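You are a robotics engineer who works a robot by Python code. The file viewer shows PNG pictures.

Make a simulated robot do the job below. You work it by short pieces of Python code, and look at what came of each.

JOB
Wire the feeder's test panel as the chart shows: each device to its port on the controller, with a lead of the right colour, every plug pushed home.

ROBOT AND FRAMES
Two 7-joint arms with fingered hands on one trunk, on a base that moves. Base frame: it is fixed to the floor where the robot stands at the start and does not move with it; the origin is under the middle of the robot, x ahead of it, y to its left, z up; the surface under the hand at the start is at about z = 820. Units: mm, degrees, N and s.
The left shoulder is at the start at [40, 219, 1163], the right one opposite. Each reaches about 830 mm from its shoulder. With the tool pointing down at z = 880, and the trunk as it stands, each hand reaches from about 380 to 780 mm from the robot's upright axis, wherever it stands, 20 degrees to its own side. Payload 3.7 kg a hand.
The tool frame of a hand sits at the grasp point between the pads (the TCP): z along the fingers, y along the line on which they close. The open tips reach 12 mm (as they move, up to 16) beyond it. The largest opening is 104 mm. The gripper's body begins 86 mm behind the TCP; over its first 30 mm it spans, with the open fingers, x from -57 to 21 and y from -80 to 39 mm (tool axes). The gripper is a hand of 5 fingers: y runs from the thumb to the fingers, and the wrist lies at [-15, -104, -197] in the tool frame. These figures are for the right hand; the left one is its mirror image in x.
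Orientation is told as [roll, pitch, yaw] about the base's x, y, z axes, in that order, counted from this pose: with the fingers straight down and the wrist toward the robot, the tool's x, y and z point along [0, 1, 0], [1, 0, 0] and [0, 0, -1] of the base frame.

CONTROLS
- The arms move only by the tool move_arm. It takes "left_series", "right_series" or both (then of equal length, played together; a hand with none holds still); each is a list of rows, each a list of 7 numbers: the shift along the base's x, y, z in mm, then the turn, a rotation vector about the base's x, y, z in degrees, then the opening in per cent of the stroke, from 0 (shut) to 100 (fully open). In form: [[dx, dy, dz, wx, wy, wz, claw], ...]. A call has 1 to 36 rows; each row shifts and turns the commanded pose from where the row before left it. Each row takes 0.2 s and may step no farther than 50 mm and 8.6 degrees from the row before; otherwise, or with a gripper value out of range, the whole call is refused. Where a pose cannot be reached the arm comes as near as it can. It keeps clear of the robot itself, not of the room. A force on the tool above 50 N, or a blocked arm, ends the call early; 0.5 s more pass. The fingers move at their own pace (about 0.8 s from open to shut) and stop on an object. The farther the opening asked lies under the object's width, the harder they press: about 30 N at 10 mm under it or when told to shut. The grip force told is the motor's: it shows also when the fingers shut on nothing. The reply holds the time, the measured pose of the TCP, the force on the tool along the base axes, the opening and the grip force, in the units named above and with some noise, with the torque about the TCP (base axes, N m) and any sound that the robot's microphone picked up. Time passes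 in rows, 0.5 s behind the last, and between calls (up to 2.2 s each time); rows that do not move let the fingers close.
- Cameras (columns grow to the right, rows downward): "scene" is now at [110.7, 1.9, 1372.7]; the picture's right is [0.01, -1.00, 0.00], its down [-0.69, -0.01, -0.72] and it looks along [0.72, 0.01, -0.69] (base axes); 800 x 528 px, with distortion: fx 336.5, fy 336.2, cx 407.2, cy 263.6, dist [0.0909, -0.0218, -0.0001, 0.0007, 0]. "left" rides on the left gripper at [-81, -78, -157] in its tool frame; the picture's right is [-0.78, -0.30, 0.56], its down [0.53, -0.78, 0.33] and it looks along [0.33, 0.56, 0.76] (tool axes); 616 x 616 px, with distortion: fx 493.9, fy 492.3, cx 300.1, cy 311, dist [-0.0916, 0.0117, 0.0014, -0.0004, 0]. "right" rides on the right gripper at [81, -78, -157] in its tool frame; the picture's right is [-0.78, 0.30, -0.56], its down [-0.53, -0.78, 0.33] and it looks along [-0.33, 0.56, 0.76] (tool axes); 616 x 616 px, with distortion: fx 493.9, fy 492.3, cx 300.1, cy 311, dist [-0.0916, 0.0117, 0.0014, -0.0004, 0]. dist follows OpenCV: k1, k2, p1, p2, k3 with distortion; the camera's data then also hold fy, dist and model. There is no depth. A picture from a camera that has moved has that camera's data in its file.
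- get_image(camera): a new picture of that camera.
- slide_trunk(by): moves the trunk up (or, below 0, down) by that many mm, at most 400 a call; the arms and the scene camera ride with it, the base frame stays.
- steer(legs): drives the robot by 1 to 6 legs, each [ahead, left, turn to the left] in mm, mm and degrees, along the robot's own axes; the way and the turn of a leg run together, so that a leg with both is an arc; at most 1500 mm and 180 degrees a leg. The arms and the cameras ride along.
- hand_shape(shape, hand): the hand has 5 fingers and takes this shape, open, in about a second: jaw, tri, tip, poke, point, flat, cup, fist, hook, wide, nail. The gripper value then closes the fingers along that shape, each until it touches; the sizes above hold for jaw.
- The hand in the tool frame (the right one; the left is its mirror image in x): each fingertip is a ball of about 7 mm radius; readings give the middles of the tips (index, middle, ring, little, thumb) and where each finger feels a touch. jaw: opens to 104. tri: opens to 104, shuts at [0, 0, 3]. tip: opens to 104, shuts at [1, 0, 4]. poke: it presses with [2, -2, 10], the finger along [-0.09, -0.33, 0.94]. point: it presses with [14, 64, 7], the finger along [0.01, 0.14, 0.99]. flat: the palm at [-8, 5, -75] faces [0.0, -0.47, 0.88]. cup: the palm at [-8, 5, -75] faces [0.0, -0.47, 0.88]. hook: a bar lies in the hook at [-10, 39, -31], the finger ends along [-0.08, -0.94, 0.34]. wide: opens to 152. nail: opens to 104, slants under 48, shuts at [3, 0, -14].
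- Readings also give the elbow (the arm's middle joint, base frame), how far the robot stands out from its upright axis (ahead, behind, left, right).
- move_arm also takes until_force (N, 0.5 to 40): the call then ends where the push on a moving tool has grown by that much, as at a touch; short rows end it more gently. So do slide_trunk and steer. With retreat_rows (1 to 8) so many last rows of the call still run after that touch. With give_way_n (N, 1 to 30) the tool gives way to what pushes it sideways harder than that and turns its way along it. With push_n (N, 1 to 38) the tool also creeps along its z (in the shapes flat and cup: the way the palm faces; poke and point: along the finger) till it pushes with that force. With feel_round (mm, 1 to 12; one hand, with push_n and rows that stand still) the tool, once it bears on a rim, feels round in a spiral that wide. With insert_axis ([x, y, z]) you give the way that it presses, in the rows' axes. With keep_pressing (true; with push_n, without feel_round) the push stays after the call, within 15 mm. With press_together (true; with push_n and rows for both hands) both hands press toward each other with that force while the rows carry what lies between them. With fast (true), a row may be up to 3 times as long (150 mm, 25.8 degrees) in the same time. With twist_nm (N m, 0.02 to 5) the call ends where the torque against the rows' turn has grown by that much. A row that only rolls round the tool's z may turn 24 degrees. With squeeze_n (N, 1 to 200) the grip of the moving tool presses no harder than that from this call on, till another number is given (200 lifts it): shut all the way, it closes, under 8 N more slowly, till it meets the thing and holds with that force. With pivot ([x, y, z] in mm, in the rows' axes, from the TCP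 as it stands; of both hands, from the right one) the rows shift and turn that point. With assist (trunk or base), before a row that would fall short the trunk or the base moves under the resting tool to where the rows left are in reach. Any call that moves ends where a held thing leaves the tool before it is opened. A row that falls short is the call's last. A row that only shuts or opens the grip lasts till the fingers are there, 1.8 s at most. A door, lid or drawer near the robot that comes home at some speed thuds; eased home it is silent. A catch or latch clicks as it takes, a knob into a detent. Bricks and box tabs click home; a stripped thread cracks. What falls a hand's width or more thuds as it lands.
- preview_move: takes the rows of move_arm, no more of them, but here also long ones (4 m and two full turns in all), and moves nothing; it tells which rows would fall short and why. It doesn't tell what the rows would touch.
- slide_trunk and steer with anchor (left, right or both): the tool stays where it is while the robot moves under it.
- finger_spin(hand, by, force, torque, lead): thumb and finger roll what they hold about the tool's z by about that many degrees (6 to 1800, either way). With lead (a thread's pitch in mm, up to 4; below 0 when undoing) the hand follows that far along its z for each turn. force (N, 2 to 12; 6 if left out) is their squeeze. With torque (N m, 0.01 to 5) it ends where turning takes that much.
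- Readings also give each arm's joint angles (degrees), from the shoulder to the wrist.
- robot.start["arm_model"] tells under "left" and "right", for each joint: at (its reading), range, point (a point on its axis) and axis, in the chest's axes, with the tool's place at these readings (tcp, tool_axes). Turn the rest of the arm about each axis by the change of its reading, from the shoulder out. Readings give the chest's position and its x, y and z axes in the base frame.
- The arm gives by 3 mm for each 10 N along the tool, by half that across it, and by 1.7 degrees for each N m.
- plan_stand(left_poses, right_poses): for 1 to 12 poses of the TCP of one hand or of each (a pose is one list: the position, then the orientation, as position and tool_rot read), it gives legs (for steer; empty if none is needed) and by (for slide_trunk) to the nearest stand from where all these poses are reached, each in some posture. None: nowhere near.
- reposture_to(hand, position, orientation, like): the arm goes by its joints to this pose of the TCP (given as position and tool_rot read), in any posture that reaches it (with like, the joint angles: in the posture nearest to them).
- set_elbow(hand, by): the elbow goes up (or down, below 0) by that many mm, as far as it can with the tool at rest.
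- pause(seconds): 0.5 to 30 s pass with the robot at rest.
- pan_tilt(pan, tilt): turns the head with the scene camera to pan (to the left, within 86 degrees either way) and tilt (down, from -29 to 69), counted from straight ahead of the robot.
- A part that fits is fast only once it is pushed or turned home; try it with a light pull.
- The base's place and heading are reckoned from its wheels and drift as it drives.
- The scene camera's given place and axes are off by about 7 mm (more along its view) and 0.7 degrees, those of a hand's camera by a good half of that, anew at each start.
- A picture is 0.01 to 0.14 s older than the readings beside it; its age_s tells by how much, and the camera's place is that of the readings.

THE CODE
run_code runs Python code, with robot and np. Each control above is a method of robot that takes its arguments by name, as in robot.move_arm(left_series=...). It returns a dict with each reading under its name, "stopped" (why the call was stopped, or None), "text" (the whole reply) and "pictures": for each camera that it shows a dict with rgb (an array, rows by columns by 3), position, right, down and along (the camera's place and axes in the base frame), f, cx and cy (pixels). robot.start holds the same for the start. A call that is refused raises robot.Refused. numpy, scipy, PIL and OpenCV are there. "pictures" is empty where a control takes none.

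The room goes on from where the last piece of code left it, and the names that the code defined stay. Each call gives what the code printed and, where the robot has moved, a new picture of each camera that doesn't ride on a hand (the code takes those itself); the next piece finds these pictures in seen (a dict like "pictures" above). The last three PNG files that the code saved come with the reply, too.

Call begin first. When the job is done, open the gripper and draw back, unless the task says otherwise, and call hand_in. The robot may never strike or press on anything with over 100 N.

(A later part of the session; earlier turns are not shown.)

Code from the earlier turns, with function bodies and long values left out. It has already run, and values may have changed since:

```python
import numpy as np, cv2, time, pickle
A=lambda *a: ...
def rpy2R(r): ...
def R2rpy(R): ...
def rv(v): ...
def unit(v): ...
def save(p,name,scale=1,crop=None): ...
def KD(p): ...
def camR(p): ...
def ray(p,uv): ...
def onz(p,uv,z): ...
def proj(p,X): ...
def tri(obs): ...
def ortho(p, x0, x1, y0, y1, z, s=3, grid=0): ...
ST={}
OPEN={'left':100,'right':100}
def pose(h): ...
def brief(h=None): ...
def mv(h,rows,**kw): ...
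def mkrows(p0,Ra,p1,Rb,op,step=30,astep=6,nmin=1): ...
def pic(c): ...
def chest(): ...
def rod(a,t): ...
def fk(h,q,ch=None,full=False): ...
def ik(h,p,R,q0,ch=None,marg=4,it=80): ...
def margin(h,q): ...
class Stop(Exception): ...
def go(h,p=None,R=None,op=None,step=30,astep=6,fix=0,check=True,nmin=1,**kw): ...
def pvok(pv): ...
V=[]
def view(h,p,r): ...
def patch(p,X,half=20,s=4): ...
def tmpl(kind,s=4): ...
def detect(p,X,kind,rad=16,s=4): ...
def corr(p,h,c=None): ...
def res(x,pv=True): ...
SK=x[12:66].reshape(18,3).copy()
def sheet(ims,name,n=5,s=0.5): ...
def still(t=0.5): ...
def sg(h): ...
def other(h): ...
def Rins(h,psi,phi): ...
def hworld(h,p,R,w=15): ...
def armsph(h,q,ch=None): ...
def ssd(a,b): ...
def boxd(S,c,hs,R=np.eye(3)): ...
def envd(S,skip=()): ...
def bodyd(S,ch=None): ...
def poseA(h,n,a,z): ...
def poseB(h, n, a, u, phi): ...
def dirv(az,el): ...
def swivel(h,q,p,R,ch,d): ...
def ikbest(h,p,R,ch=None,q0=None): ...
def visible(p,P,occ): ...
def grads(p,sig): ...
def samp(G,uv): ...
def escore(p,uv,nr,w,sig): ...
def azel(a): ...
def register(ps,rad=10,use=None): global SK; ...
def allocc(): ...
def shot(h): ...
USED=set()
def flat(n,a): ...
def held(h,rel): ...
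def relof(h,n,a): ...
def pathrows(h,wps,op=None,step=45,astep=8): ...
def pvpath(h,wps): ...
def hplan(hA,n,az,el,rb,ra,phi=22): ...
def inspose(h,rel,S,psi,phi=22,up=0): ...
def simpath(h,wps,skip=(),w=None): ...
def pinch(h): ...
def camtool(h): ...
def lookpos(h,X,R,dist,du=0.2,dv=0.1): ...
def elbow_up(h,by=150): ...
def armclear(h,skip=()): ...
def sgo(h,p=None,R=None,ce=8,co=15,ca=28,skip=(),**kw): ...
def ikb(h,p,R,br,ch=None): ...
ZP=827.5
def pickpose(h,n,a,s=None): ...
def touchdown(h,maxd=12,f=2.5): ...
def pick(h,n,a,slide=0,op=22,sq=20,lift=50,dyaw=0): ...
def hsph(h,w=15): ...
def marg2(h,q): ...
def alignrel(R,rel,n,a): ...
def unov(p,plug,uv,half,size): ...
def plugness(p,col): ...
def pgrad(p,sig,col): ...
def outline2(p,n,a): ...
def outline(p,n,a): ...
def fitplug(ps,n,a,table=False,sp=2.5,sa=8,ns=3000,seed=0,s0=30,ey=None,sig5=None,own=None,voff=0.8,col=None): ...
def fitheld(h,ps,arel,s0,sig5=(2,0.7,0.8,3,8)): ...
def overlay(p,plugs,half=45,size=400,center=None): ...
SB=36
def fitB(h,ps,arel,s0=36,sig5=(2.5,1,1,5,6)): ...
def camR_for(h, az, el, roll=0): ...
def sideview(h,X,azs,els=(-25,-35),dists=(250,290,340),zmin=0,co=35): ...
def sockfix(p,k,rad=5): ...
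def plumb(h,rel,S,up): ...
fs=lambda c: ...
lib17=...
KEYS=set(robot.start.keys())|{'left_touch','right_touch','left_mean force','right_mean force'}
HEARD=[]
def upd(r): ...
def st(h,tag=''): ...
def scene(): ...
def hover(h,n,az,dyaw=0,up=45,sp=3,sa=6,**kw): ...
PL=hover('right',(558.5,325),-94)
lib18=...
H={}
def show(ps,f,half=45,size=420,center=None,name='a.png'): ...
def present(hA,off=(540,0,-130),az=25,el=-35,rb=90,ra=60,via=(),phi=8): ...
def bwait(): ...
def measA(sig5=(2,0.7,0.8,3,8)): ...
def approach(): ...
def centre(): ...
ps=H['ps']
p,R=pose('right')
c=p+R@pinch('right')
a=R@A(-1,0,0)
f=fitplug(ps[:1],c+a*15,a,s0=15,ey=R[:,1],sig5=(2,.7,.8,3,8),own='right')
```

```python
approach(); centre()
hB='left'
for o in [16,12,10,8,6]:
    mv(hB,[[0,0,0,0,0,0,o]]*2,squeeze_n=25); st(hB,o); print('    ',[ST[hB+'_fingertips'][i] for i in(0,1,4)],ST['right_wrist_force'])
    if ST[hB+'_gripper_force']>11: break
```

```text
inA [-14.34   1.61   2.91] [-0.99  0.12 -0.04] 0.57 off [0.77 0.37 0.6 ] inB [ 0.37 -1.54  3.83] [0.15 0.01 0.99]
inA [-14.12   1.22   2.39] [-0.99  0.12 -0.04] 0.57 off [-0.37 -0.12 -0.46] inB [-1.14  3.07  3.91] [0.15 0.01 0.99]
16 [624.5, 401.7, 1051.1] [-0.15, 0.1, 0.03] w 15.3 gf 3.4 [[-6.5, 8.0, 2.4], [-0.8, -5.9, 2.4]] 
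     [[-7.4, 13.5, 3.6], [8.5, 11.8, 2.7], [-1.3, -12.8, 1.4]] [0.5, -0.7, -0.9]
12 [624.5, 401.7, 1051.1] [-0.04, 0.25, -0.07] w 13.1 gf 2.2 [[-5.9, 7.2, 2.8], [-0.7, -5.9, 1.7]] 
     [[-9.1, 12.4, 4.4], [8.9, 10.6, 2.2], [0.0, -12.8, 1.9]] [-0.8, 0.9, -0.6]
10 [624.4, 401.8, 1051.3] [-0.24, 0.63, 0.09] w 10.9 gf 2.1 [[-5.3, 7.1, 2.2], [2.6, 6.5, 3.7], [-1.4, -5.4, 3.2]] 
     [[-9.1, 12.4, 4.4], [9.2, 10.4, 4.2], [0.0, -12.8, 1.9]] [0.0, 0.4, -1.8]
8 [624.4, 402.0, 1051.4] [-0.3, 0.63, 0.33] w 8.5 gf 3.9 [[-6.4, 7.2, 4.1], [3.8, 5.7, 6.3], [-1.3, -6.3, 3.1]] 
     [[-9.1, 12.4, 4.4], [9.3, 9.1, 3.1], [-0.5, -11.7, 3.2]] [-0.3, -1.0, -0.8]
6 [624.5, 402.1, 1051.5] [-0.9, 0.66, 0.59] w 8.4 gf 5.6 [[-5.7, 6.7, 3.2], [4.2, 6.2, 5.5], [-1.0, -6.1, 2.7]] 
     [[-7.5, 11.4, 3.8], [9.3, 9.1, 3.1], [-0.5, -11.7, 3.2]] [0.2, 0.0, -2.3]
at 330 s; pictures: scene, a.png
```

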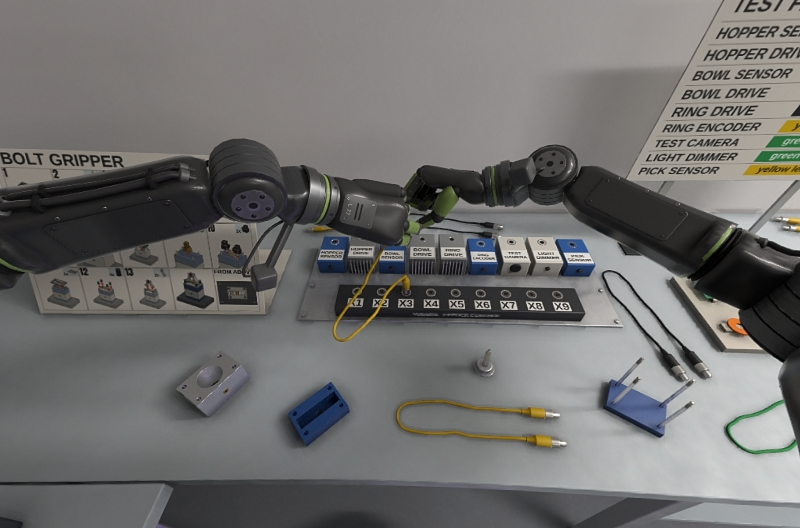

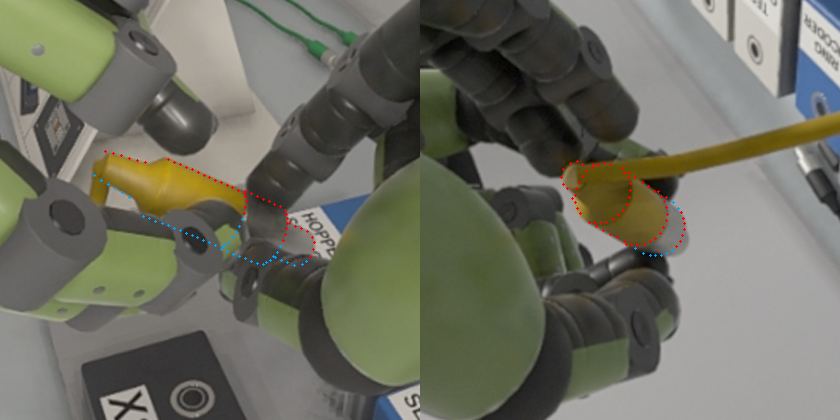

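```python
mv(hB,[[0,0,0,0,0,0,2.5]]*2); st(hB); print('    ',[ST[hB+'_fingertips'][i] for i in(0,1,4)])
t=ST.get(hB+'_touch'); assert t and t[0] and t[1] and t[4]
mv('right',[[0,0,0,0,0,0,24]]); st(hB); print('    ',[ST[hB+'_fingertips'][i] for i in(0,1,4)])
pA,RA=pose('right'); go('right',pA-RA[:,2]*45,step=8); st(hB); print('    ',[ST[hB+'_fingertips'][i] for i in(0,1,4)])
still(2); st(hB); print('    ',[ST[hB+'_fingertips'][i] for i in(0,1,4)])
def centreB(h):
    t=ST.get(h+'_touch') or [None]*5
    if t[0] and t[1] and t[4]: return (A(t[0])+A(t[1]))/2*0.52+A(t[4])*0.48
    if t[0] and t[4]: return (A(t[0])+A(t[4]))/2
    if t[1] and t[4]: return (A(t[1])+A(t[4]))/2
    return A(0,0,3.5)
def measB(sig5=(2.5,1,1,6,6),half=45,center=None):
    hA,hB=H['hA'],H['hB']; ps=[shot(hA),shot(hB)]; p,R=pose(hB); a=R@H['aB']; c=p+R@centreB(hB)
    f=fitplug(ps,c+a*SB,a,s0=SB,ey=R[:,1],sig5=sig5,own=hB); H['relB']=relof(hB,*f[:2]); H['aB']=H['relB'][1]; H['ps']=ps; H['f']=f
    print('inB',*H['relB'],round(f[2],2),'off',ps[0]['off']); show(ps,f,half,center=center)
measB()
```

```text
[624.6, 402.1, 1051.5] [-0.21, 0.9, 0.63] w 7.6 gf 11.4 [[-6.5, 8.6, 3.8], [4.6, 4.0, 7.4], [-2.4, -4.9, 3.9]] 
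     [[-8.7, 11.9, 4.0], [9.5, 7.1, 2.0], [-0.9, -11.6, 2.7]]
 [624.6, 401.9, 1051.2] [0.04, 0.23, 0.21] w 7.0 gf 10.9 [[-7.2, 7.8, 4.2], [5.0, 3.3, 4.9], [-0.9, -4.9, 3.8]] 
     [[-8.6, 11.3, 3.7], [9.2, 7.8, 3.1], [0.1, -9.7, 2.3]]
 [624.6, 401.8, 1051.2] [-0.6, 0.2, -0.8] w 6.1 gf 7.6 [[-7.3, 7.8, 4.4], [4.6, 4.6, 4.7], [-1.2, -6.6, 3.3]] 
     [[-8.6, 11.3, 3.7], [8.2, 7.8, 3.2], [-1.0, -11.0, 3.8]]
 [624.6, 401.8, 1051.2] [0.14, 0.04, 0.1] w 6.9 gf 11.6 [[-7.4, 8.1, 3.2], [3.4, 4.5, 5.7], [-1.4, -4.6, 3.1]] 
     [[-8.7, 11.5, 4.2], [8.9, 8.0, 2.4], [-1.0, -11.0, 3.8]]
inB [ 1.72  0.55 39.06] [ 0.1  -0.05  0.99] 0.48 off [ 0.18 -0.42 -0.48]
at 336 s; pictures: scene, a.png
```

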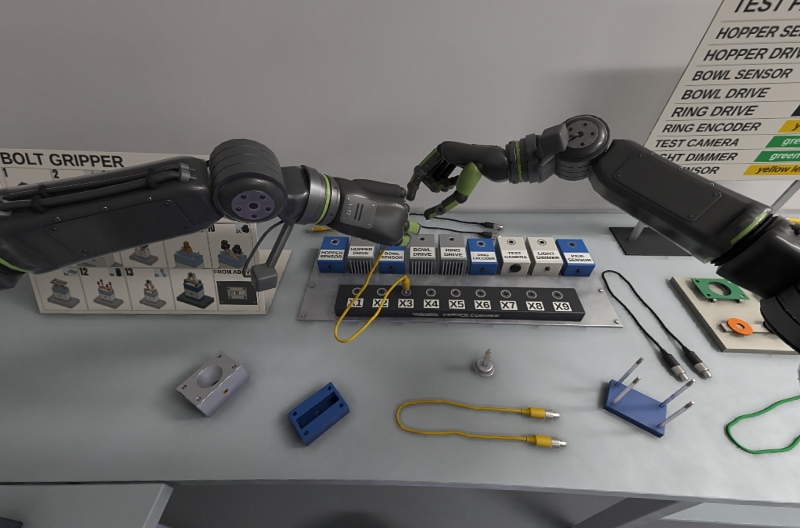

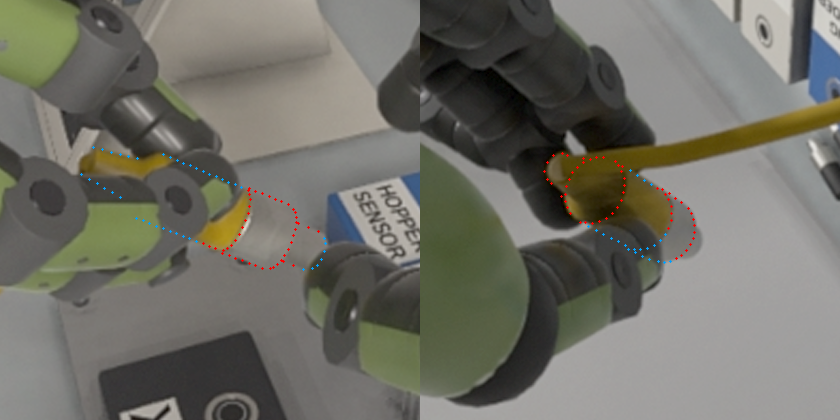

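```python
pA,RA=pose('right'); go('right',pA+A(-20,-110,0))
def insopts(k,psis,phi=8,mid=None):
    hB=H['hB']
    for psi in psis:
        p,R=inspose(hB,H['relB'],SK[k],psi,phi=phi,up=45); p0=pose(hB)[0]; m=A(*(p0[:2]*0.6+p[:2]*0.4),max(p0[2]-30,p[2]+30))
        w=[(m,R),(p,R),(p-A(0,0,62),R)]
        me,ma,mo=simpath(hB,w,skip=('ctrl','dev')); print(psi,'hand %.0f %s arm %.0f %s other %.0f'%(*me,*ma,mo),pvpath(hB,w)[:90])
insopts(0,[-30,-15,0,20,40])
insopts(0,[-15,0,20],phi=-3)
```

```text
-30 hand 48 card arm 96 card other 87 ok
-15 hand 46 card arm 79 card other 104 ok
0 hand 36 card arm 63 card other 104 ok
20 hand 0 card arm 42 card other 105 ok
40 hand -35 card arm 18 card other 105 ok
-15 hand 46 card arm 80 card other 104 ok
0 hand 36 card arm 64 card other 104 ok
20 hand 1 card arm 43 card other 105 ok
at 338 s; pictures: scene
```

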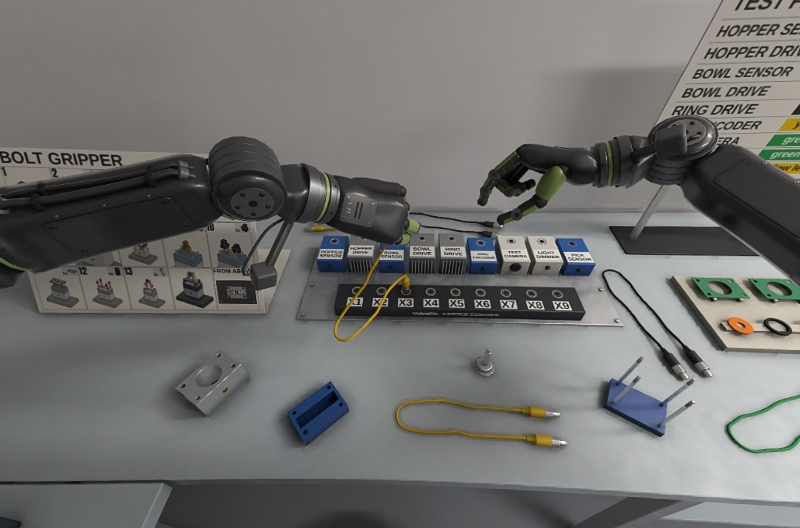

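```python
lib19=r'''
def centreB(h):
    t=ST.get(h+'_touch') or [None]*5
    if t[0] and t[1] and t[4]: return (A(t[0])+A(t[1]))/2*0.52+A(t[4])*0.48
    if t[0] and t[4]: return (A(t[0])+A(t[4]))/2
    if t[1] and t[4]: return (A(t[1])+A(t[4]))/2
    return A(0,0,3.5)
def measB(sig5=(2.5,1,1,6,6),half=45,center=None):
    hA,hB=H['hA'],H['hB']; ps=[shot(hA),shot(hB)]; p,R=pose(hB); a=R@H['aB']; c=p+R@centreB(hB)
    f=fitplug(ps,c+a*SB,a,s0=SB,ey=R[:,1],sig5=sig5,own=hB); H['relB']=relof(hB,*f[:2]); H['aB']=H['relB'][1]; H['ps']=ps; H['f']=f
    print('inB',*H['relB'],round(f[2],2),'off',ps[0]['off']); show(ps,f,half,center=center)
def inswps(k,psi,phi=8,up=45):
    hB=H['hB']; p,R=inspose(hB,H['relB'],SK[k],psi,phi=phi,up=up); p0=pose(hB)[0]; m=A(*(p0[:2]*0.6+p[:2]*0.4),max(p0[2]-30,p[2]+30))
    return [(m,R),(p,R),(p-A(0,0,up+17),R)]
def insopts(k,psis,phi=8):
    hB=H['hB']
    for psi in psis:
        w=inswps(k,psi,phi); me,ma,mo=simpath(hB,w,skip=('ctrl','dev')); print(psi,'hand %.0f %s arm %.0f %s other %.0f'%(*me,*ma,mo),pvpath(hB,w)[:90])
def carry(k,psi,phi=8,up=45):
    H['k']=k
    for p,R in inswps(k,psi,phi,up)[:2]: sgo(H['hB'],p,R,step=15,astep=5)
    st(H['hB'],'carried')
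def sockoff(p,k,near=140):
    d=[];w=[]
    for j,X in enumerate(SK):
        if j in USED or np.linalg.norm(X-SK[k])>near or not visible(p,X[None],p.get('occ'))[0]: continue
        uv,sc,Y=detect(p,X,'dev' if j<9 else 'port',5)
        if sc>0.8: d.append(Y-X); w.append(1/(40+np.linalg.norm(X-SK[k]))**2)
    return (np.average(d,0,w),len(d)) if d else (None,0)
def target():
    # socket in the frame of the inserting hand's readings
    k=H['k']; pa,pb=H['ps']; oa,na=sockoff(pa,k); ob,nb=sockoff(pb,k); print('sock A',oa,na,'B',ob,nb)
    est=[]
    if na:
        o=pa['off']; d=unit(SK[k]-pa['position']); o=o-d*o[2]/d[2]; est.append((oa-o,1))
    if nb: est.append((ob,1))
    return SK[k]+(np.average([e[0] for e in est],0,[e[1] for e in est]) if est else 0)
def lineup(up=6):
    hB=H['hB']; S=target(); p,R=alignrel(pose(hB)[1],H['relB'],S+A(0,0,up),A(0,0,-1))
    go(hB,p,R,step=8,until_force=4)
    if ST['stopped']: print('lineup stopped',ST['stopped'])
    still(); measB(sig5=(2,1,1,4,4),half=40,center=S+A(0,0,15)); S=target(); H['S']=S
    print('nose-sock',H['f'][0]-S,'axis',H['f'][1]); st(hB)
'''
open('lib19.py','w').write(lib19); exec(lib19)
carry(0,-15)
sideview('right',SK[0]+A(0,0,30),[55,40,70],zmin=925,dists=(290,340,400))
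measB(half=60,center=SK[0]+A(0,0,35))
```

```text
carried [801.2, 549.5, 947.6] [0.3, -0.2, -0.3] w 7.1 gf 9.2 [[-6.6, 7.7, 3.2], [5.4, 3.5, 5.1], [-0.8, -4.9, 3.4]] 
view 290 40 -35 0
inB [-0.27 -2.47 38.93] [ 0.07 -0.11  0.99] 0.45 off [-0.28  0.45  0.11]
at 351 s; pictures: scene, a.png
```

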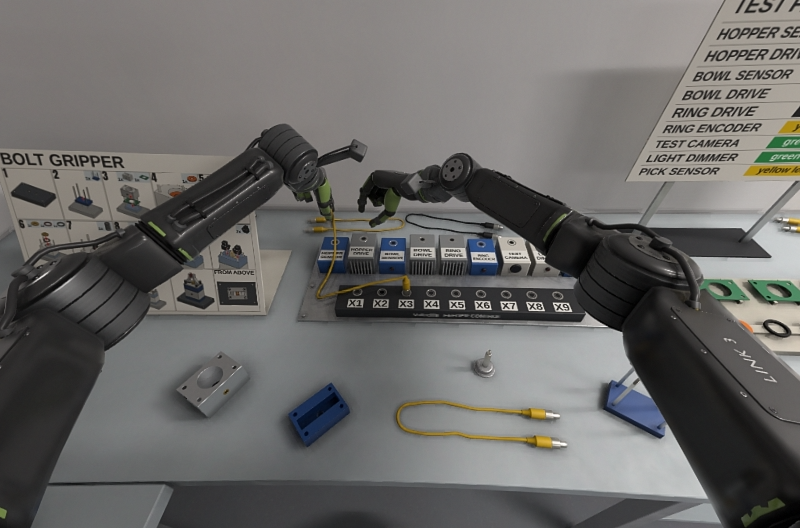

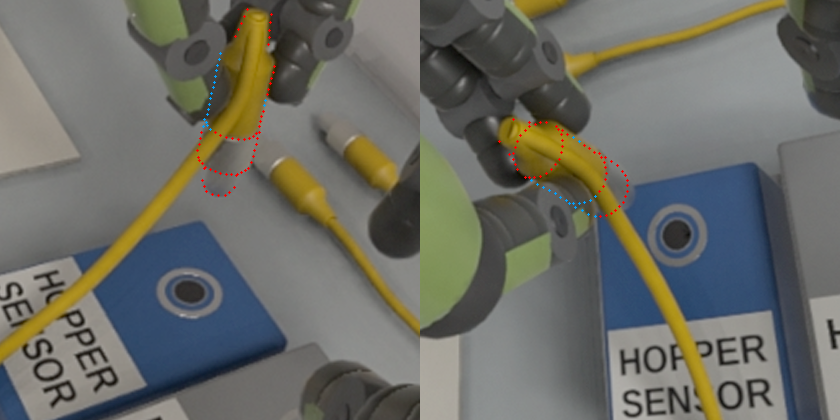

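```python
lineup()
sheet([overlay(p,[H['f'][:2]],30,500,center=H['S']+A(0,0,15)) for p in H['ps']],'a.png',2,1)
```

```text
sock A [-0.92  0.72  0.  ] 1 B [-0.25 -0.88  0.  ] 2
inB [-0.44 -1.06 39.42] [ 0.06 -0.1   0.99] 0.45 off [ 0.2  -0.33 -0.08]
sock A None 0 B [-0.54  0.23  0.  ] 1
nose-sock [-0.6  -1.84  6.84] axis [ 0.01 -0.   -1.  ]
 [797.5, 549.7, 911.0] [-0.14, 0.03, -0.05] w 7.1 gf 9.2 [[-6.9, 8.2, 4.0], [5.1, 4.3, 4.9], [-0.8, -4.8, 3.9]]
at 354 s; pictures: scene, a.png
```

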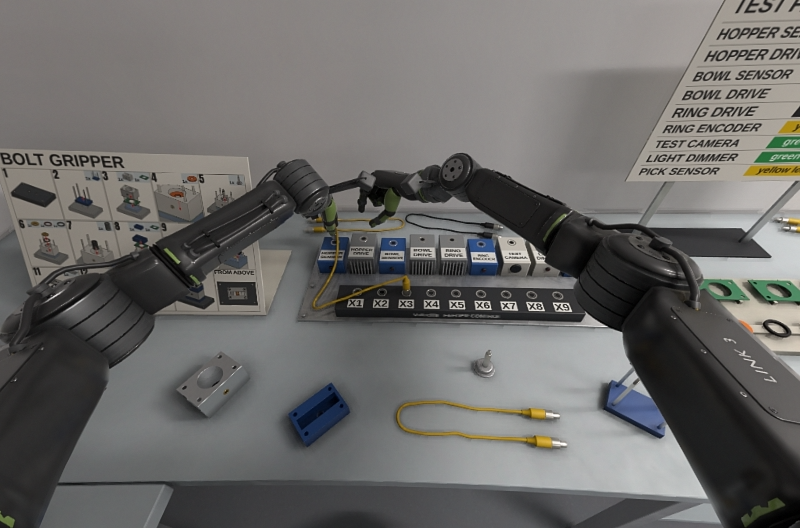

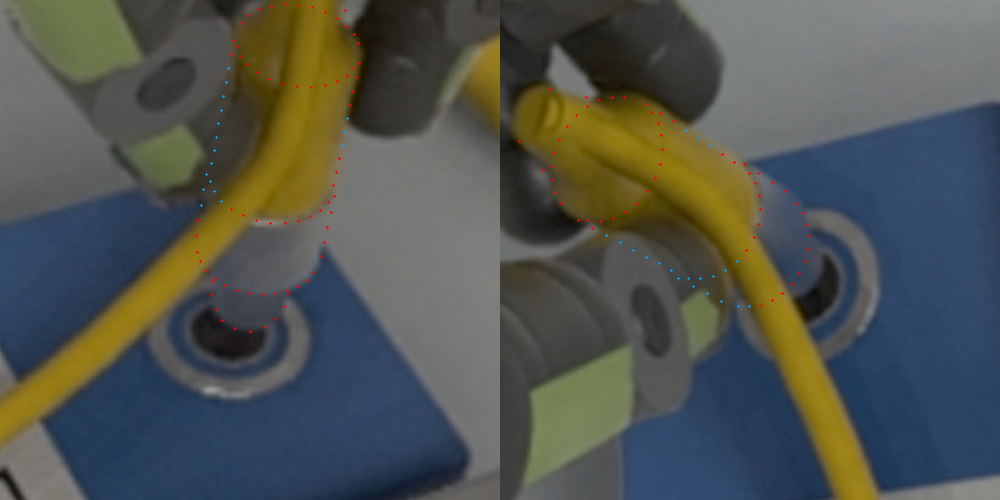

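```python
lib20=r'''
def depth(): n,a=held(H['hB'],H['relB']); return H['S'][2]-n[2]
def push(correct=True,fmax=19,maxn=16):
    hB=H['hB']; op=OPEN[hB]; Z=[0,0,0,0,0,0,op]
    if correct:
        d=H['S']-H['f'][0]; mv(hB,[[d[0],d[1],0,0,0,0,op],Z])
    h0=len(HEARD); n=int(np.clip(np.round(-depth()+4.5),1,16))
    mv(hB,[[0,0,-1,0,0,0,op]]*n,until_force=4); mv(hB,[Z,Z]); st(hB,'d=%.1f'%depth())
    for i in range(maxn):
        F=A(ST[hB+'_mean force']); d=depth()
        if F[2]>7 and d<2.6: print('ON THE RIM'); return False
        snapped=any('snap' in str(h[1]) for h in HEARD[h0:])
        if (snapped and F[2]>13) or F[2]>fmax or d>15: break
        lat=np.clip(F[:2]*0.5,-1,1)*(np.abs(F[:2])>0.7)
        s=1.2 if F[2]<9 else 0.9
        mv(hB,[[lat[0]/2,lat[1]/2,-s,0,0,0,op]]*2+[Z,Z]); st(hB,'d=%.1f'%depth())
        if ST['stopped']: break
    snapped=any('snap' in str(h[1]) for h in HEARD[h0:]); print('SNAP' if snapped else 'no snap')
    return snapped
def release(pull=True,back=(0,0,45),op=28):
    hB=H['hB']; o=OPEN[hB]; Z=[0,0,0,0,0,0,o]
    for i in range(8):
        F=A(ST.get(hB+'_mean force',ST[hB+'_wrist_force']))
        if F[2]<(-2 if pull else 1): break
        mv(hB,[[0,0,float(np.clip((F[2]+3)*0.45,0.8,6)),0,0,0,o],Z,Z])
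    st(hB,'pull d=%.1f'%depth())
    F=A(ST.get(hB+'_mean force',ST[hB+'_wrist_force']))
    if pull: mv(hB,[[0,0,-1.5,0,0,0,o],Z])
    mv(hB,[[0,0,0,0,0,0,op]]*2)
    p,R=pose(hB); go(hB,p+A(back),step=8,until_force=3); st(hB,'away'); still()
    k=H['k']; USED.add(k)
    ps=[shot(H['hA']),shot(hB)]
    f=fitplug(ps,H['S']+A(0,0,-10),A(0,0,-1),s0=5,sig5=(2,.7,.7,3,3),own=hB); print('seated',f[0]-H['S'],f[1],round(f[2],2))
    show(ps,f,40,400,center=H['S']+A(0,0,20))
'''
open('lib20.py','w').write(lib20); exec(lib20)
ok=push()
ps=[shot('right'),shot('left')]; show(ps,held('left',H['relB']),35,420,center=H['S']+A(0,0,18))
```

```text
d=3.8 [798.8, 550.6, 900.4] [-0.02, -0.1, 1.56] w 2.7 gf 3.1 [[-7.6, 10.3, 5.0], [3.8, 6.1, 0.8], [0.3, -3.0, 2.8]] 
d=4.2 [799.1, 552.2, 900.0] [0.3, -0.1, 3.71] w 2.3 gf 0.8 [[-7.3, 9.5, 3.3], [3.9, 4.8, 1.9], [0.0, -3.6, 4.3]] 
d=4.2 [799.2, 551.3, 899.9] [0.55, 0.44, 4.26] w 2.3 gf 0.3 [[-7.9, 9.3, 3.9], [4.1, 5.7, 2.0], [-0.2, -4.4, 4.0]] 
d=7.4 [798.9, 551.5, 896.7] [-0.38, -0.59, 5.05] w 2.3 gf 0.3 [[-6.6, 8.1, 3.5], [4.4, 5.2, 2.0], [0.4, -4.2, 3.4]] 
d=8.7 [799.6, 550.4, 895.4] [0.4, 0.17, 5.81] w 2.3 gf 0.7 [[-6.9, 8.5, 4.4], [4.3, 5.0, 2.7], [0.7, -3.6, 4.3]] 
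d=11.8 [797.8, 551.8, 892.3] [0.15, 0.01, 5.5] w 2.4 gf 0.3 [[-7.1, 8.5, 4.8], [4.2, 5.6, 2.8], [-0.3, -4.3, 4.1]] 
d=15.0 [798.3, 552.9, 889.1] [0.37, 0.1, 4.74] w 2.4 gf 0.7 [[-7.7, 8.4, 3.4], [3.3, 5.4, 2.8], [0.2, -5.5, 3.5]] 
no snap
at 364 s; pictures: scene, a.png
```

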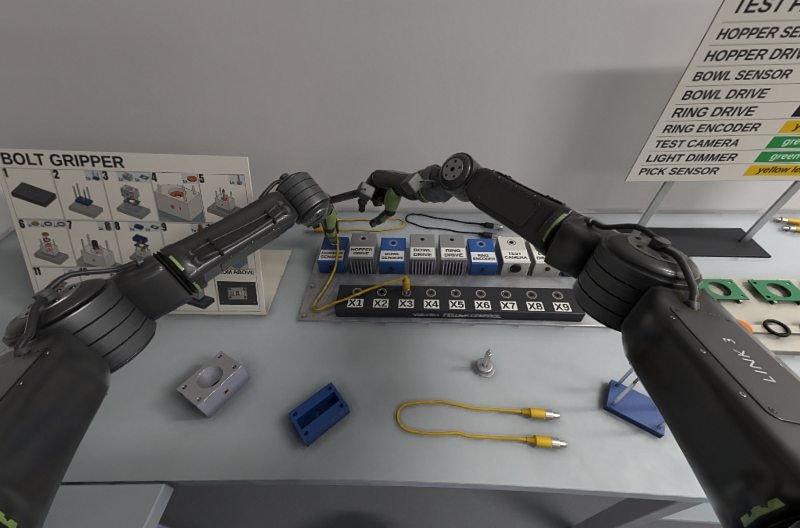

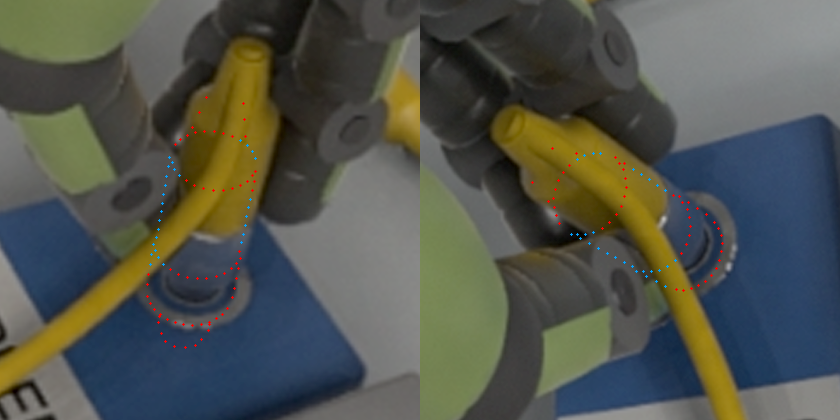

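```python
hB='left'
mv(hB,[[0,0,1,0,0,0,2.5]]*2)
mv(hB,[[0,0,0,0,0,0,0]]*3,squeeze_n=22); st(hB); print([ST[hB+'_fingertips'][i] for i in(0,1,4)])
H['relB']=relof(hB,H['S']+A(0,0,-4.5),A(0,0,-1))
def push2(fmax=19,maxn=16):
    hB=H['hB']; op=OPEN[hB]; Z=[0,0,0,0,0,0,op]; h0=len(HEARD)
    for i in range(maxn):
        F=A(ST.get(hB+'_mean force',ST[hB+'_wrist_force'])); d=depth()
        snapped=any('snap' in str(h[1]) for h in HEARD[h0:])
        if (snapped and F[2]>12) or F[2]>fmax or d>13: break
        lat=np.clip(F[:2]*0.5,-1,1)*(np.abs(F[:2])>0.7)
        s=1.5 if F[2]<9 else 0.9
        mv(hB,[[lat[0]/2,lat[1]/2,-s,0,0,0,op]]*2+[Z,Z]); st(hB,'d=%.1f'%depth())
        if ST['stopped']: break
    snapped=any('snap' in str(h[1]) for h in HEARD[h0:]); print('SNAP' if snapped else 'no snap'); return snapped
ok=push2(); print([ST[hB+'_fingertips'][i] for i in(0,1,4)])
ps=[shot('right'),shot('left')]; show(ps,(H['S']+A(0,0,-10),A(0,0,-1)),35,420,center=H['S']+A(0,0,18))
```

```text
[797.0, 551.9, 889.5] [-1.13, -1.39, 1.56] w 0.0 gf 22.4 [[-8.9, 9.3, 5.8], [1.3, 11.2, -8.0], [0.7, -1.3, 3.6]] 
[[-11.0, 12.9, 6.1], [9.3, -1.7, 0.2], [0.0, -6.9, 1.7]]
d=4.8 [796.6, 551.8, 889.2] [-2.89, -0.35, 5.32] w 0.0 gf 21.6 [[-8.6, 9.8, 4.5], [0.5, 10.9, -7.2], [-0.4, -1.7, 2.9]] 
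d=6.0 [795.8, 551.2, 887.9] [-2.45, -0.76, 9.27] w 0.0 gf 21.6 [[-9.0, 9.9, 4.5], [1.0, 10.9, -7.3], [0.2, -2.6, 2.4]] 
d=7.4 [796.6, 551.4, 886.5] [-1.65, -0.71, 10.3] w 0.0 gf 22.1 [[-9.3, 9.1, 5.0], [0.9, 11.2, -6.2], [0.3, -2.4, 3.1]] 
d=7.8 [796.4, 551.0, 886.1] [-2.15, 0.25, 11.08] w 0.0 gf 22.1 [[-9.9, 9.0, 5.2], [1.1, 11.3, -7.6], [0.1, -2.1, 3.0]] 
d=7.8 [795.1, 550.9, 886.1] [-2.08, 0.08, 13.05] w 0.0 gf 22.2 [[-10.4, 9.9, 5.1], [2.8, -0.9, 0.6], [0.5, -1.5, 3.2]] 
d=8.0 [794.6, 549.7, 885.9] [-0.83, 0.16, 14.07] w 0.0 gf 21.9 [[-10.5, 9.9, 4.7], [3.3, 0.3, 1.0], [1.9, -0.3, 3.1]] 
  >> heard snap
d=12.4 [793.8, 550.5, 881.5] [-0.85, 0.31, 11.61] w 0.0 gf 21.6 [[-9.8, 10.1, 5.1], [2.5, 0.5, 1.4], [0.9, -1.7, 3.0]] 
d=12.6 [793.6, 550.6, 881.3] [-1.1, 0.22, 12.88] w 0.0 gf 22.1 [[-9.5, 10.2, 4.7], [2.6, 1.5, 0.5], [-0.4, -1.1, 2.9]] 
SNAP
[[-13.1, 12.0, 4.9], [8.4, -2.6, -0.3], [-0.4, -5.1, 2.1]]
at 374 s; pictures: scene, a.png
```

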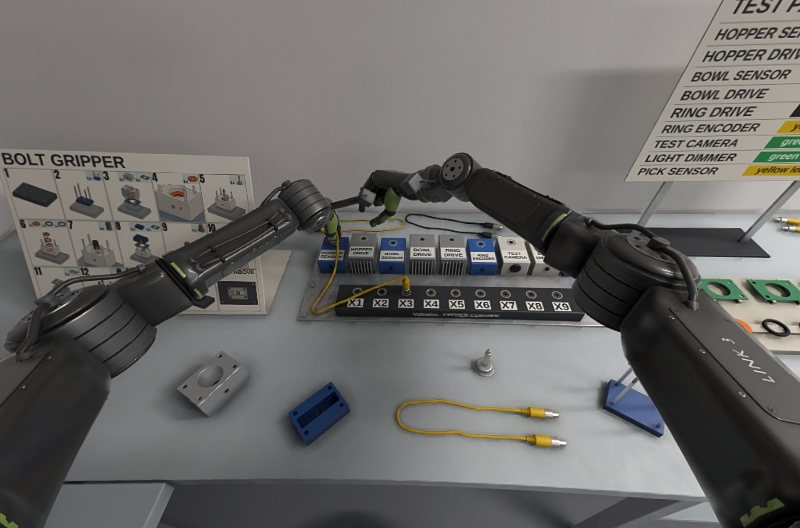

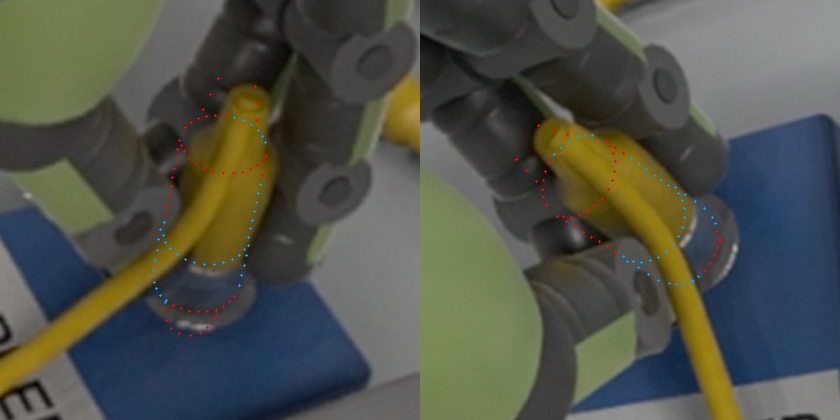

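```python
release(back=(0,4,50))
sgo('left',[660,520,1050],rpy2R([0,0,0]))
sgo('right',[600,200,1050],rpy2R([0,0,10]))
```

```text
pull d=10.9 [792.2, 551.9, 883.1] [4.14, -2.52, -2.91] w 0.0 gf 21.3 [[-10.6, 11.4, 5.0], [3.4, 1.1, -0.2], [-0.7, -1.5, 3.0]] 
away [792.3, 556.3, 938.0] [-0.4, -0.4, -0.3] w 31.3 gf 0.2 [] 
seated [ 0.59 -0.38 -9.55] [ 0.01  0.   -1.  ] 0.59
at 390 s; pictures: scene, a.png
```

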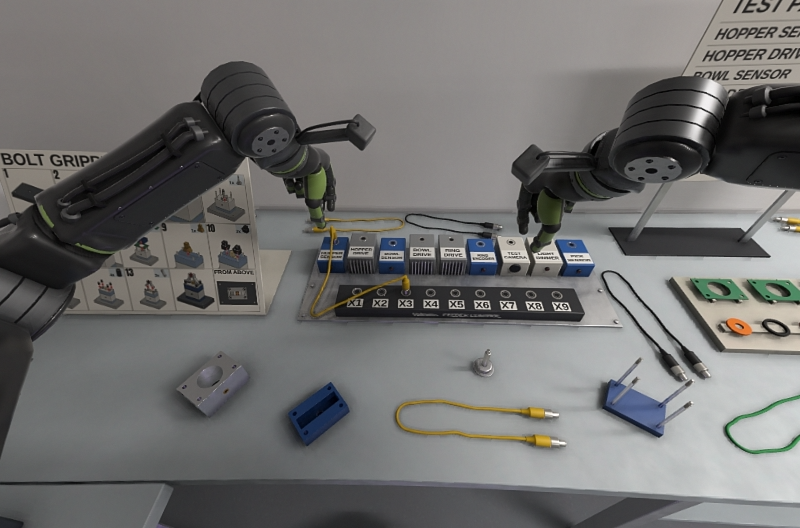

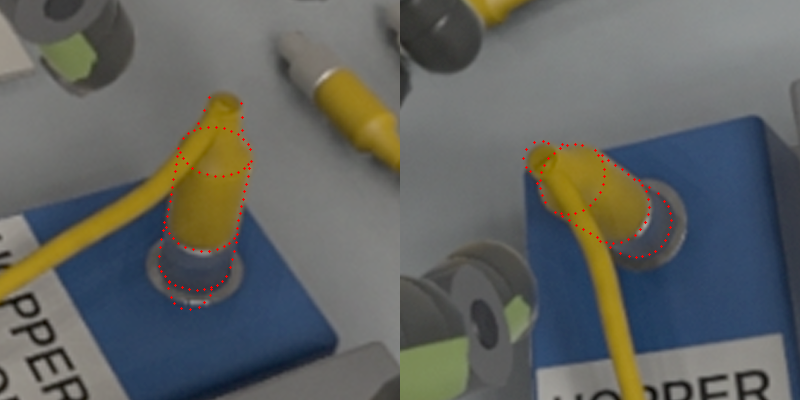

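```python
VC=[corr(p,p['h']) for p in V]
sheet([VC[15],VC[16],VC[17]],'a.png',3,0.9)
sheet([ortho(VC[16],860,1020,560,1100,ZP,1.6,20),ortho(VC[4],820,1020,100,440,ZP,1.6,20)],'b.png',2,1)
```

```text
at 390 s; pictures: a.png, b.png
```

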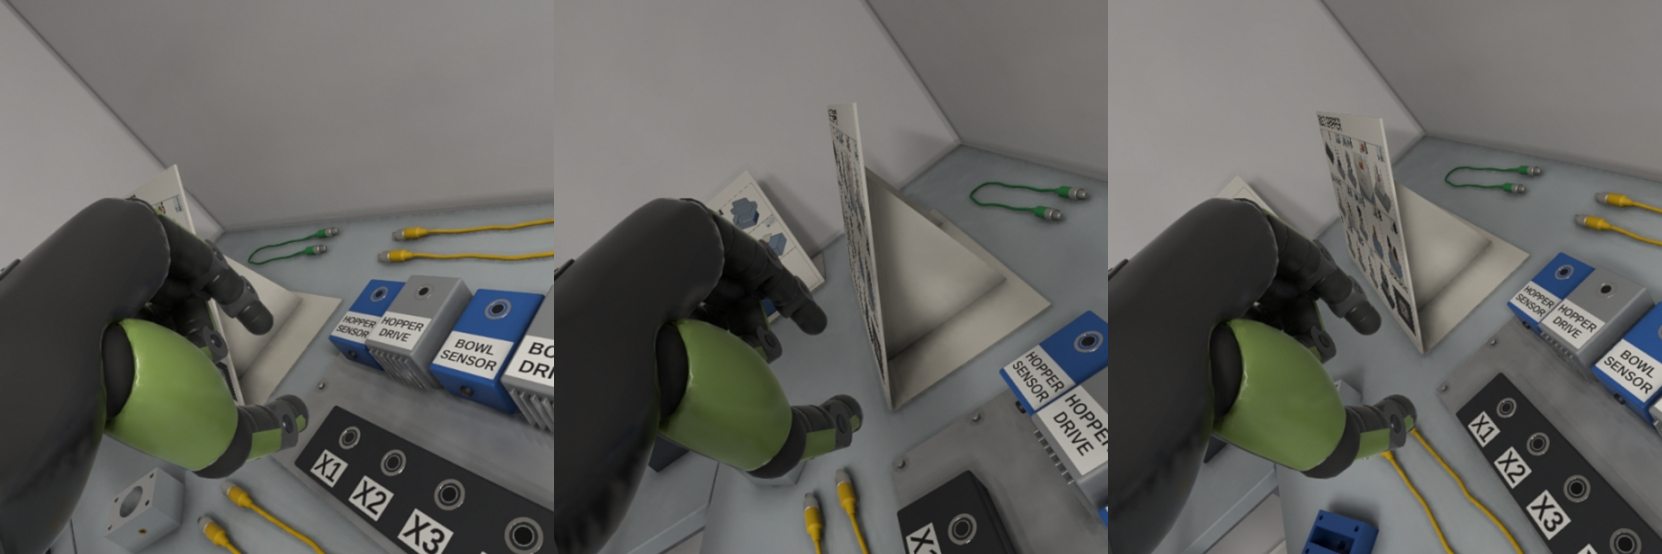

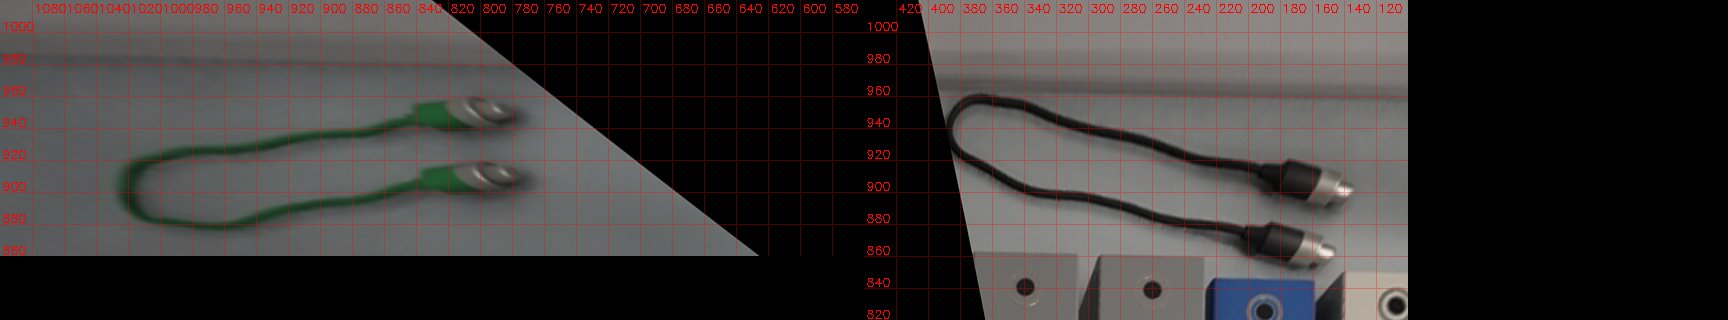

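```python
for nm,pts in [('top',[(176,166),(855,103),(1382,118)]),('foot',[(341,298),(1049,302),(1529,258)]),('sup',[(300,297),(1005,279),(1491,243)]),('bot',[(243,408),(892,409),(1424,352)])]:
    print(nm,tri([(VC[15+i],A(u-554*i,v)/0.9) for i,(u,v) in enumerate(pts)]))
upd(robot.hand_shape(shape='tip',hand='left')); mv('left',[[0,0,0,0,0,0,22]])
sgo('left',[560,600,1080],rpy2R([0,0,-10]))
# camera looks back-left and down at the torso
best=None
for az,el in [(125,-45),(115,-50),(135,-50)]:
  for roll in [0,30,60,-30,90]:
    R=camR_for('right',az,el,roll); q=lookpos('right',A(230,387,830),R,480,du=0.15,dv=0)
    m=simpath('right',[(q,R)]); pv=pvpath('right',[(q,R)]); print(az,el,roll,q,R2rpy(R),round(m[0][0]),round(m[1][0]),round(bodyd(hworld('right',q,R))),pv[:30])
```

```text
top (array([ 780.52,  667.83, 1083.16]), [array([-1.2, -1.3]), array([1.3, 1.8]), array([-0. ,  0.1])])
foot (array([816.6 , 655.5 , 828.72]), [array([-0.3,  0.4]), array([-0.2,  4.2]), array([ 0.1, -3.5])])
sup (array([807.67, 733.85, 831.95]), [array([1.1, 0.5]), array([-1.4,  0.9]), array([-0.1, -1.5])])
bot (array([636.3 , 640.75, 849.5 ]), [array([4.8, 2.8]), array([-5.3, -1. ]), array([ 0.2, -3. ])])
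125 -45 0 [ 414.09  260.6  1023.93] [ 24.77 -10.93 123.48] 145 204 149 ok
125 -45 30 [416.38 229.65 997.27] [45.47 -5.85 98.97] 120 159 156 ok
125 -45 60 [399.71 196.64 979.78] [62.35  6.84 77.66] 87 115 146 ok
125 -45 -30 [ 393.44  281.17 1052.63] [  3.8   -6.91 148.23] 162 233 111 ok
125 -45 90 [368.54 170.4  976.17] [74.42 24.48 59.51] 42 101 127 ok
115 -50 0 [ 381.86  246.59 1041.42] [ 24.63  -5.93 113.5 ] 156 233 119 ok
115 -50 30 [ 379.69  213.7  1017.18] [43.28 -1.36 89.11] 141 183 122 ok
115 -50 60 [ 358.15  182.77 1001.29] [58.61 10.21 67.11] 102 148 112 ok
115 -50 -30 [ 364.09  272.61 1067.5 ] [  5.77  -2.31 138.07] 166 257 83 ok
115 -50 90 [323.02 162.06 998.  ] [69.34 26.47 47.32] 58 138 95 ok
135 -50 0 [ 420.73  307.   1041.42] [ 24.63  -5.93 133.5 ] 155 216 152 ok
135 -50 30 [ 429.93  275.35 1017.18] [ 43.28  -1.36 109.11] 137 193 167 ok
135 -50 60 [ 420.28  238.91 1001.29] [58.61 10.21 87.11] 103 158 161 ok
135 -50 -30 [ 395.13  325.37 1067.5 ] [  5.77  -2.31 158.07] 166 247 108 ok
135 -50 90 [394.35 207.45 998.  ] [69.34 26.47 67.32] 99 136 136 ok
at 395 s; pictures: scene
```

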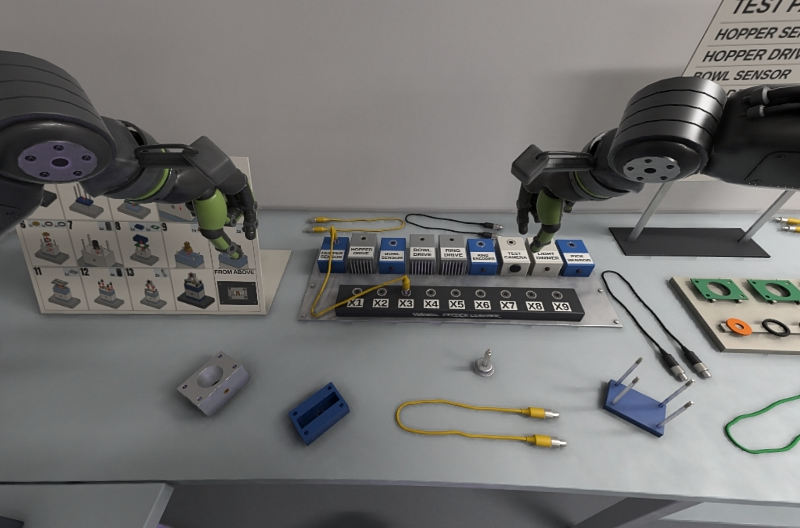

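```python
TV=[]
for az,el,X,d in [(125,-45,(230,387,830),480),(140,-30,(200,387,900),480),(160,-35,(200,387,880),480)]:
    R=camR_for('right',az,el,0); q=lookpos('right',A(X),R,d,du=0.15,dv=0)
    try: sgo('right',q,R); still(); TV.append(shot('right'))
    except Stop as e: print(e)
sheet(TV,'a.png',3,0.8)
```

```text
at 404 s; pictures: scene, a.png
```

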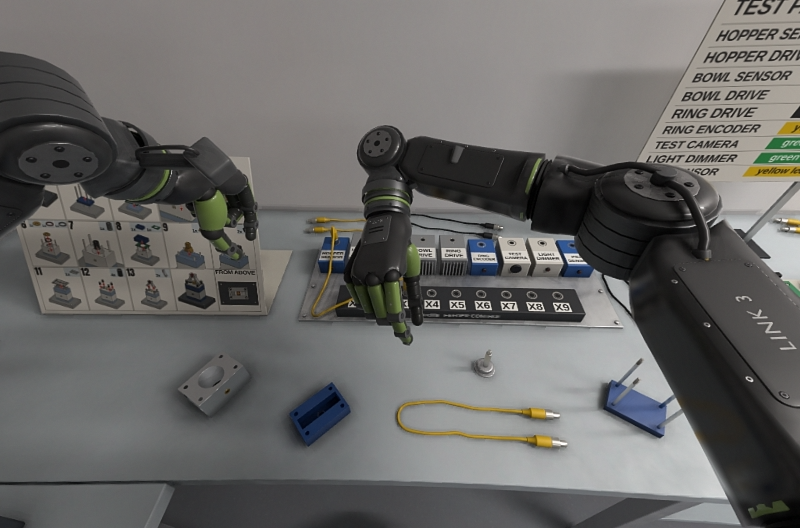

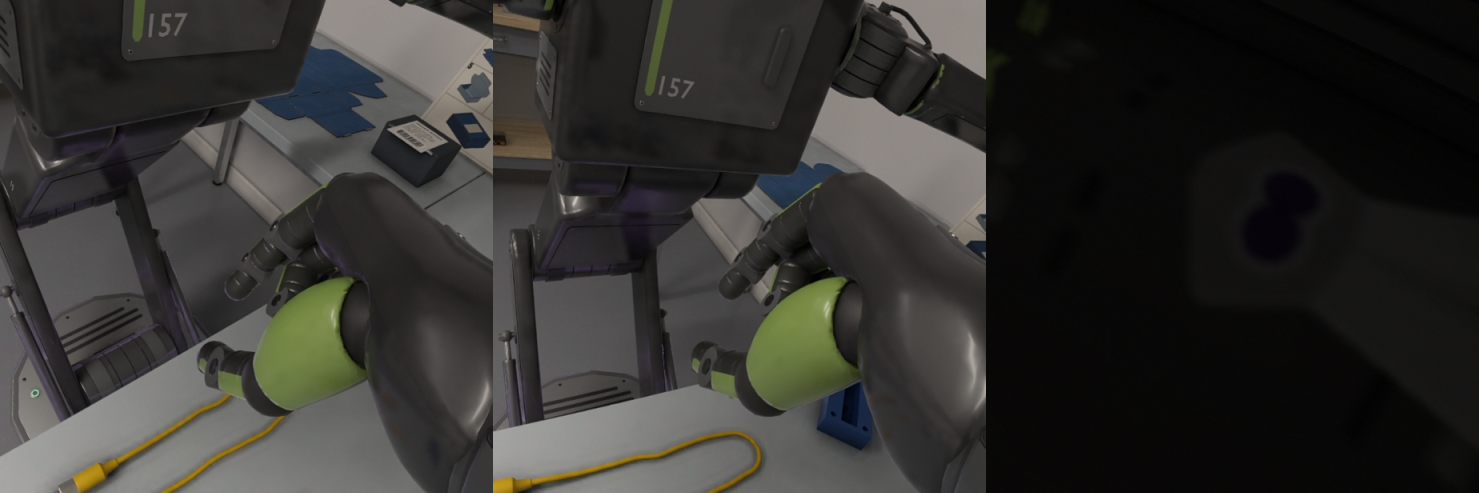

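```python
brief('right')
R=camR_for('right',125,-45,0); sgo('right',[450,240,1040],R)
sgo('right',[560,180,1060],rpy2R([0,0,10])); brief('right')
c=chest()[0]
for nm,a_,b_ in [('BL',(297,88),(797-493,172)),('BR',(45,135),(558-493,158)),('screw',(130,51),(641-493,102)),('screw2',(275,41),(773-493,124)),('waistR',(48,172),(565-493,195)),('waistL',(243,108),(750-493,193)),('hipR',(22,222),(537-493,274)),('hipL',(132,195),(635-493,268))]:
    X,e=tri([(TV[0],A(a_)/0.8),(TV[1],A(b_)/0.8)]); print(nm,X-A(c[0],c[1],0),e)
print('edge',onz(TV[0],A(60,418)/.8,820),onz(TV[0],A(200,342)/.8,820))
```

```text
right p [454.2, 378.5, 1034.7] rot [25.2, -20.8, 158.2] F [-0.2, 0.4, -0.1] w 25.1 gf 0.0 q [93, 4, -95, 65, 152, -114, -82] stop None
right p [562.9, 176.1, 1061.0] rot [-0.2, 0.0, 9.5] F [1.1, 0.6, -0.7] w 25.1 gf 0.0 q [129, 60, -115, 124, 80, -65, 58] stop None
BL [  98.27  136.4  1013.85] [array([ 1., -1.]), array([-0.9,  0.8])]
BR [  96.32 -140.64 1011.87] [array([ 0.5, -0.4]), array([-0.5,  0.2])]
screw [ 105.16  -79.19 1071.73] [array([ 1.1, -1.1]), array([-1. ,  0.7])]
screw2 [ 102.19   71.52 1069.86] [array([ 0.1, -0.1]), array([-0.1,  0.1])]
waistR [  73.22 -130.46  961.4 ] [array([ 5.5, -3.4]), array([-5.4,  1.8])]
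waistL [ 21.1  142.08 943.37] [array([-0.6,  0.7]), array([ 0.6, -0.5])]
hipR [-206.95 -102.22  638.93] [array([-1.5,  1.3]), array([ 1.7, -0.8])]
hipL [-76.54  38.52 744.98] [array([-3.5,  4.7]), array([ 4.2, -3.7])]
edge [333.5  185.24 820.  ] [340.38 332.95 820.  ]
at 410 s; pictures: scene
```

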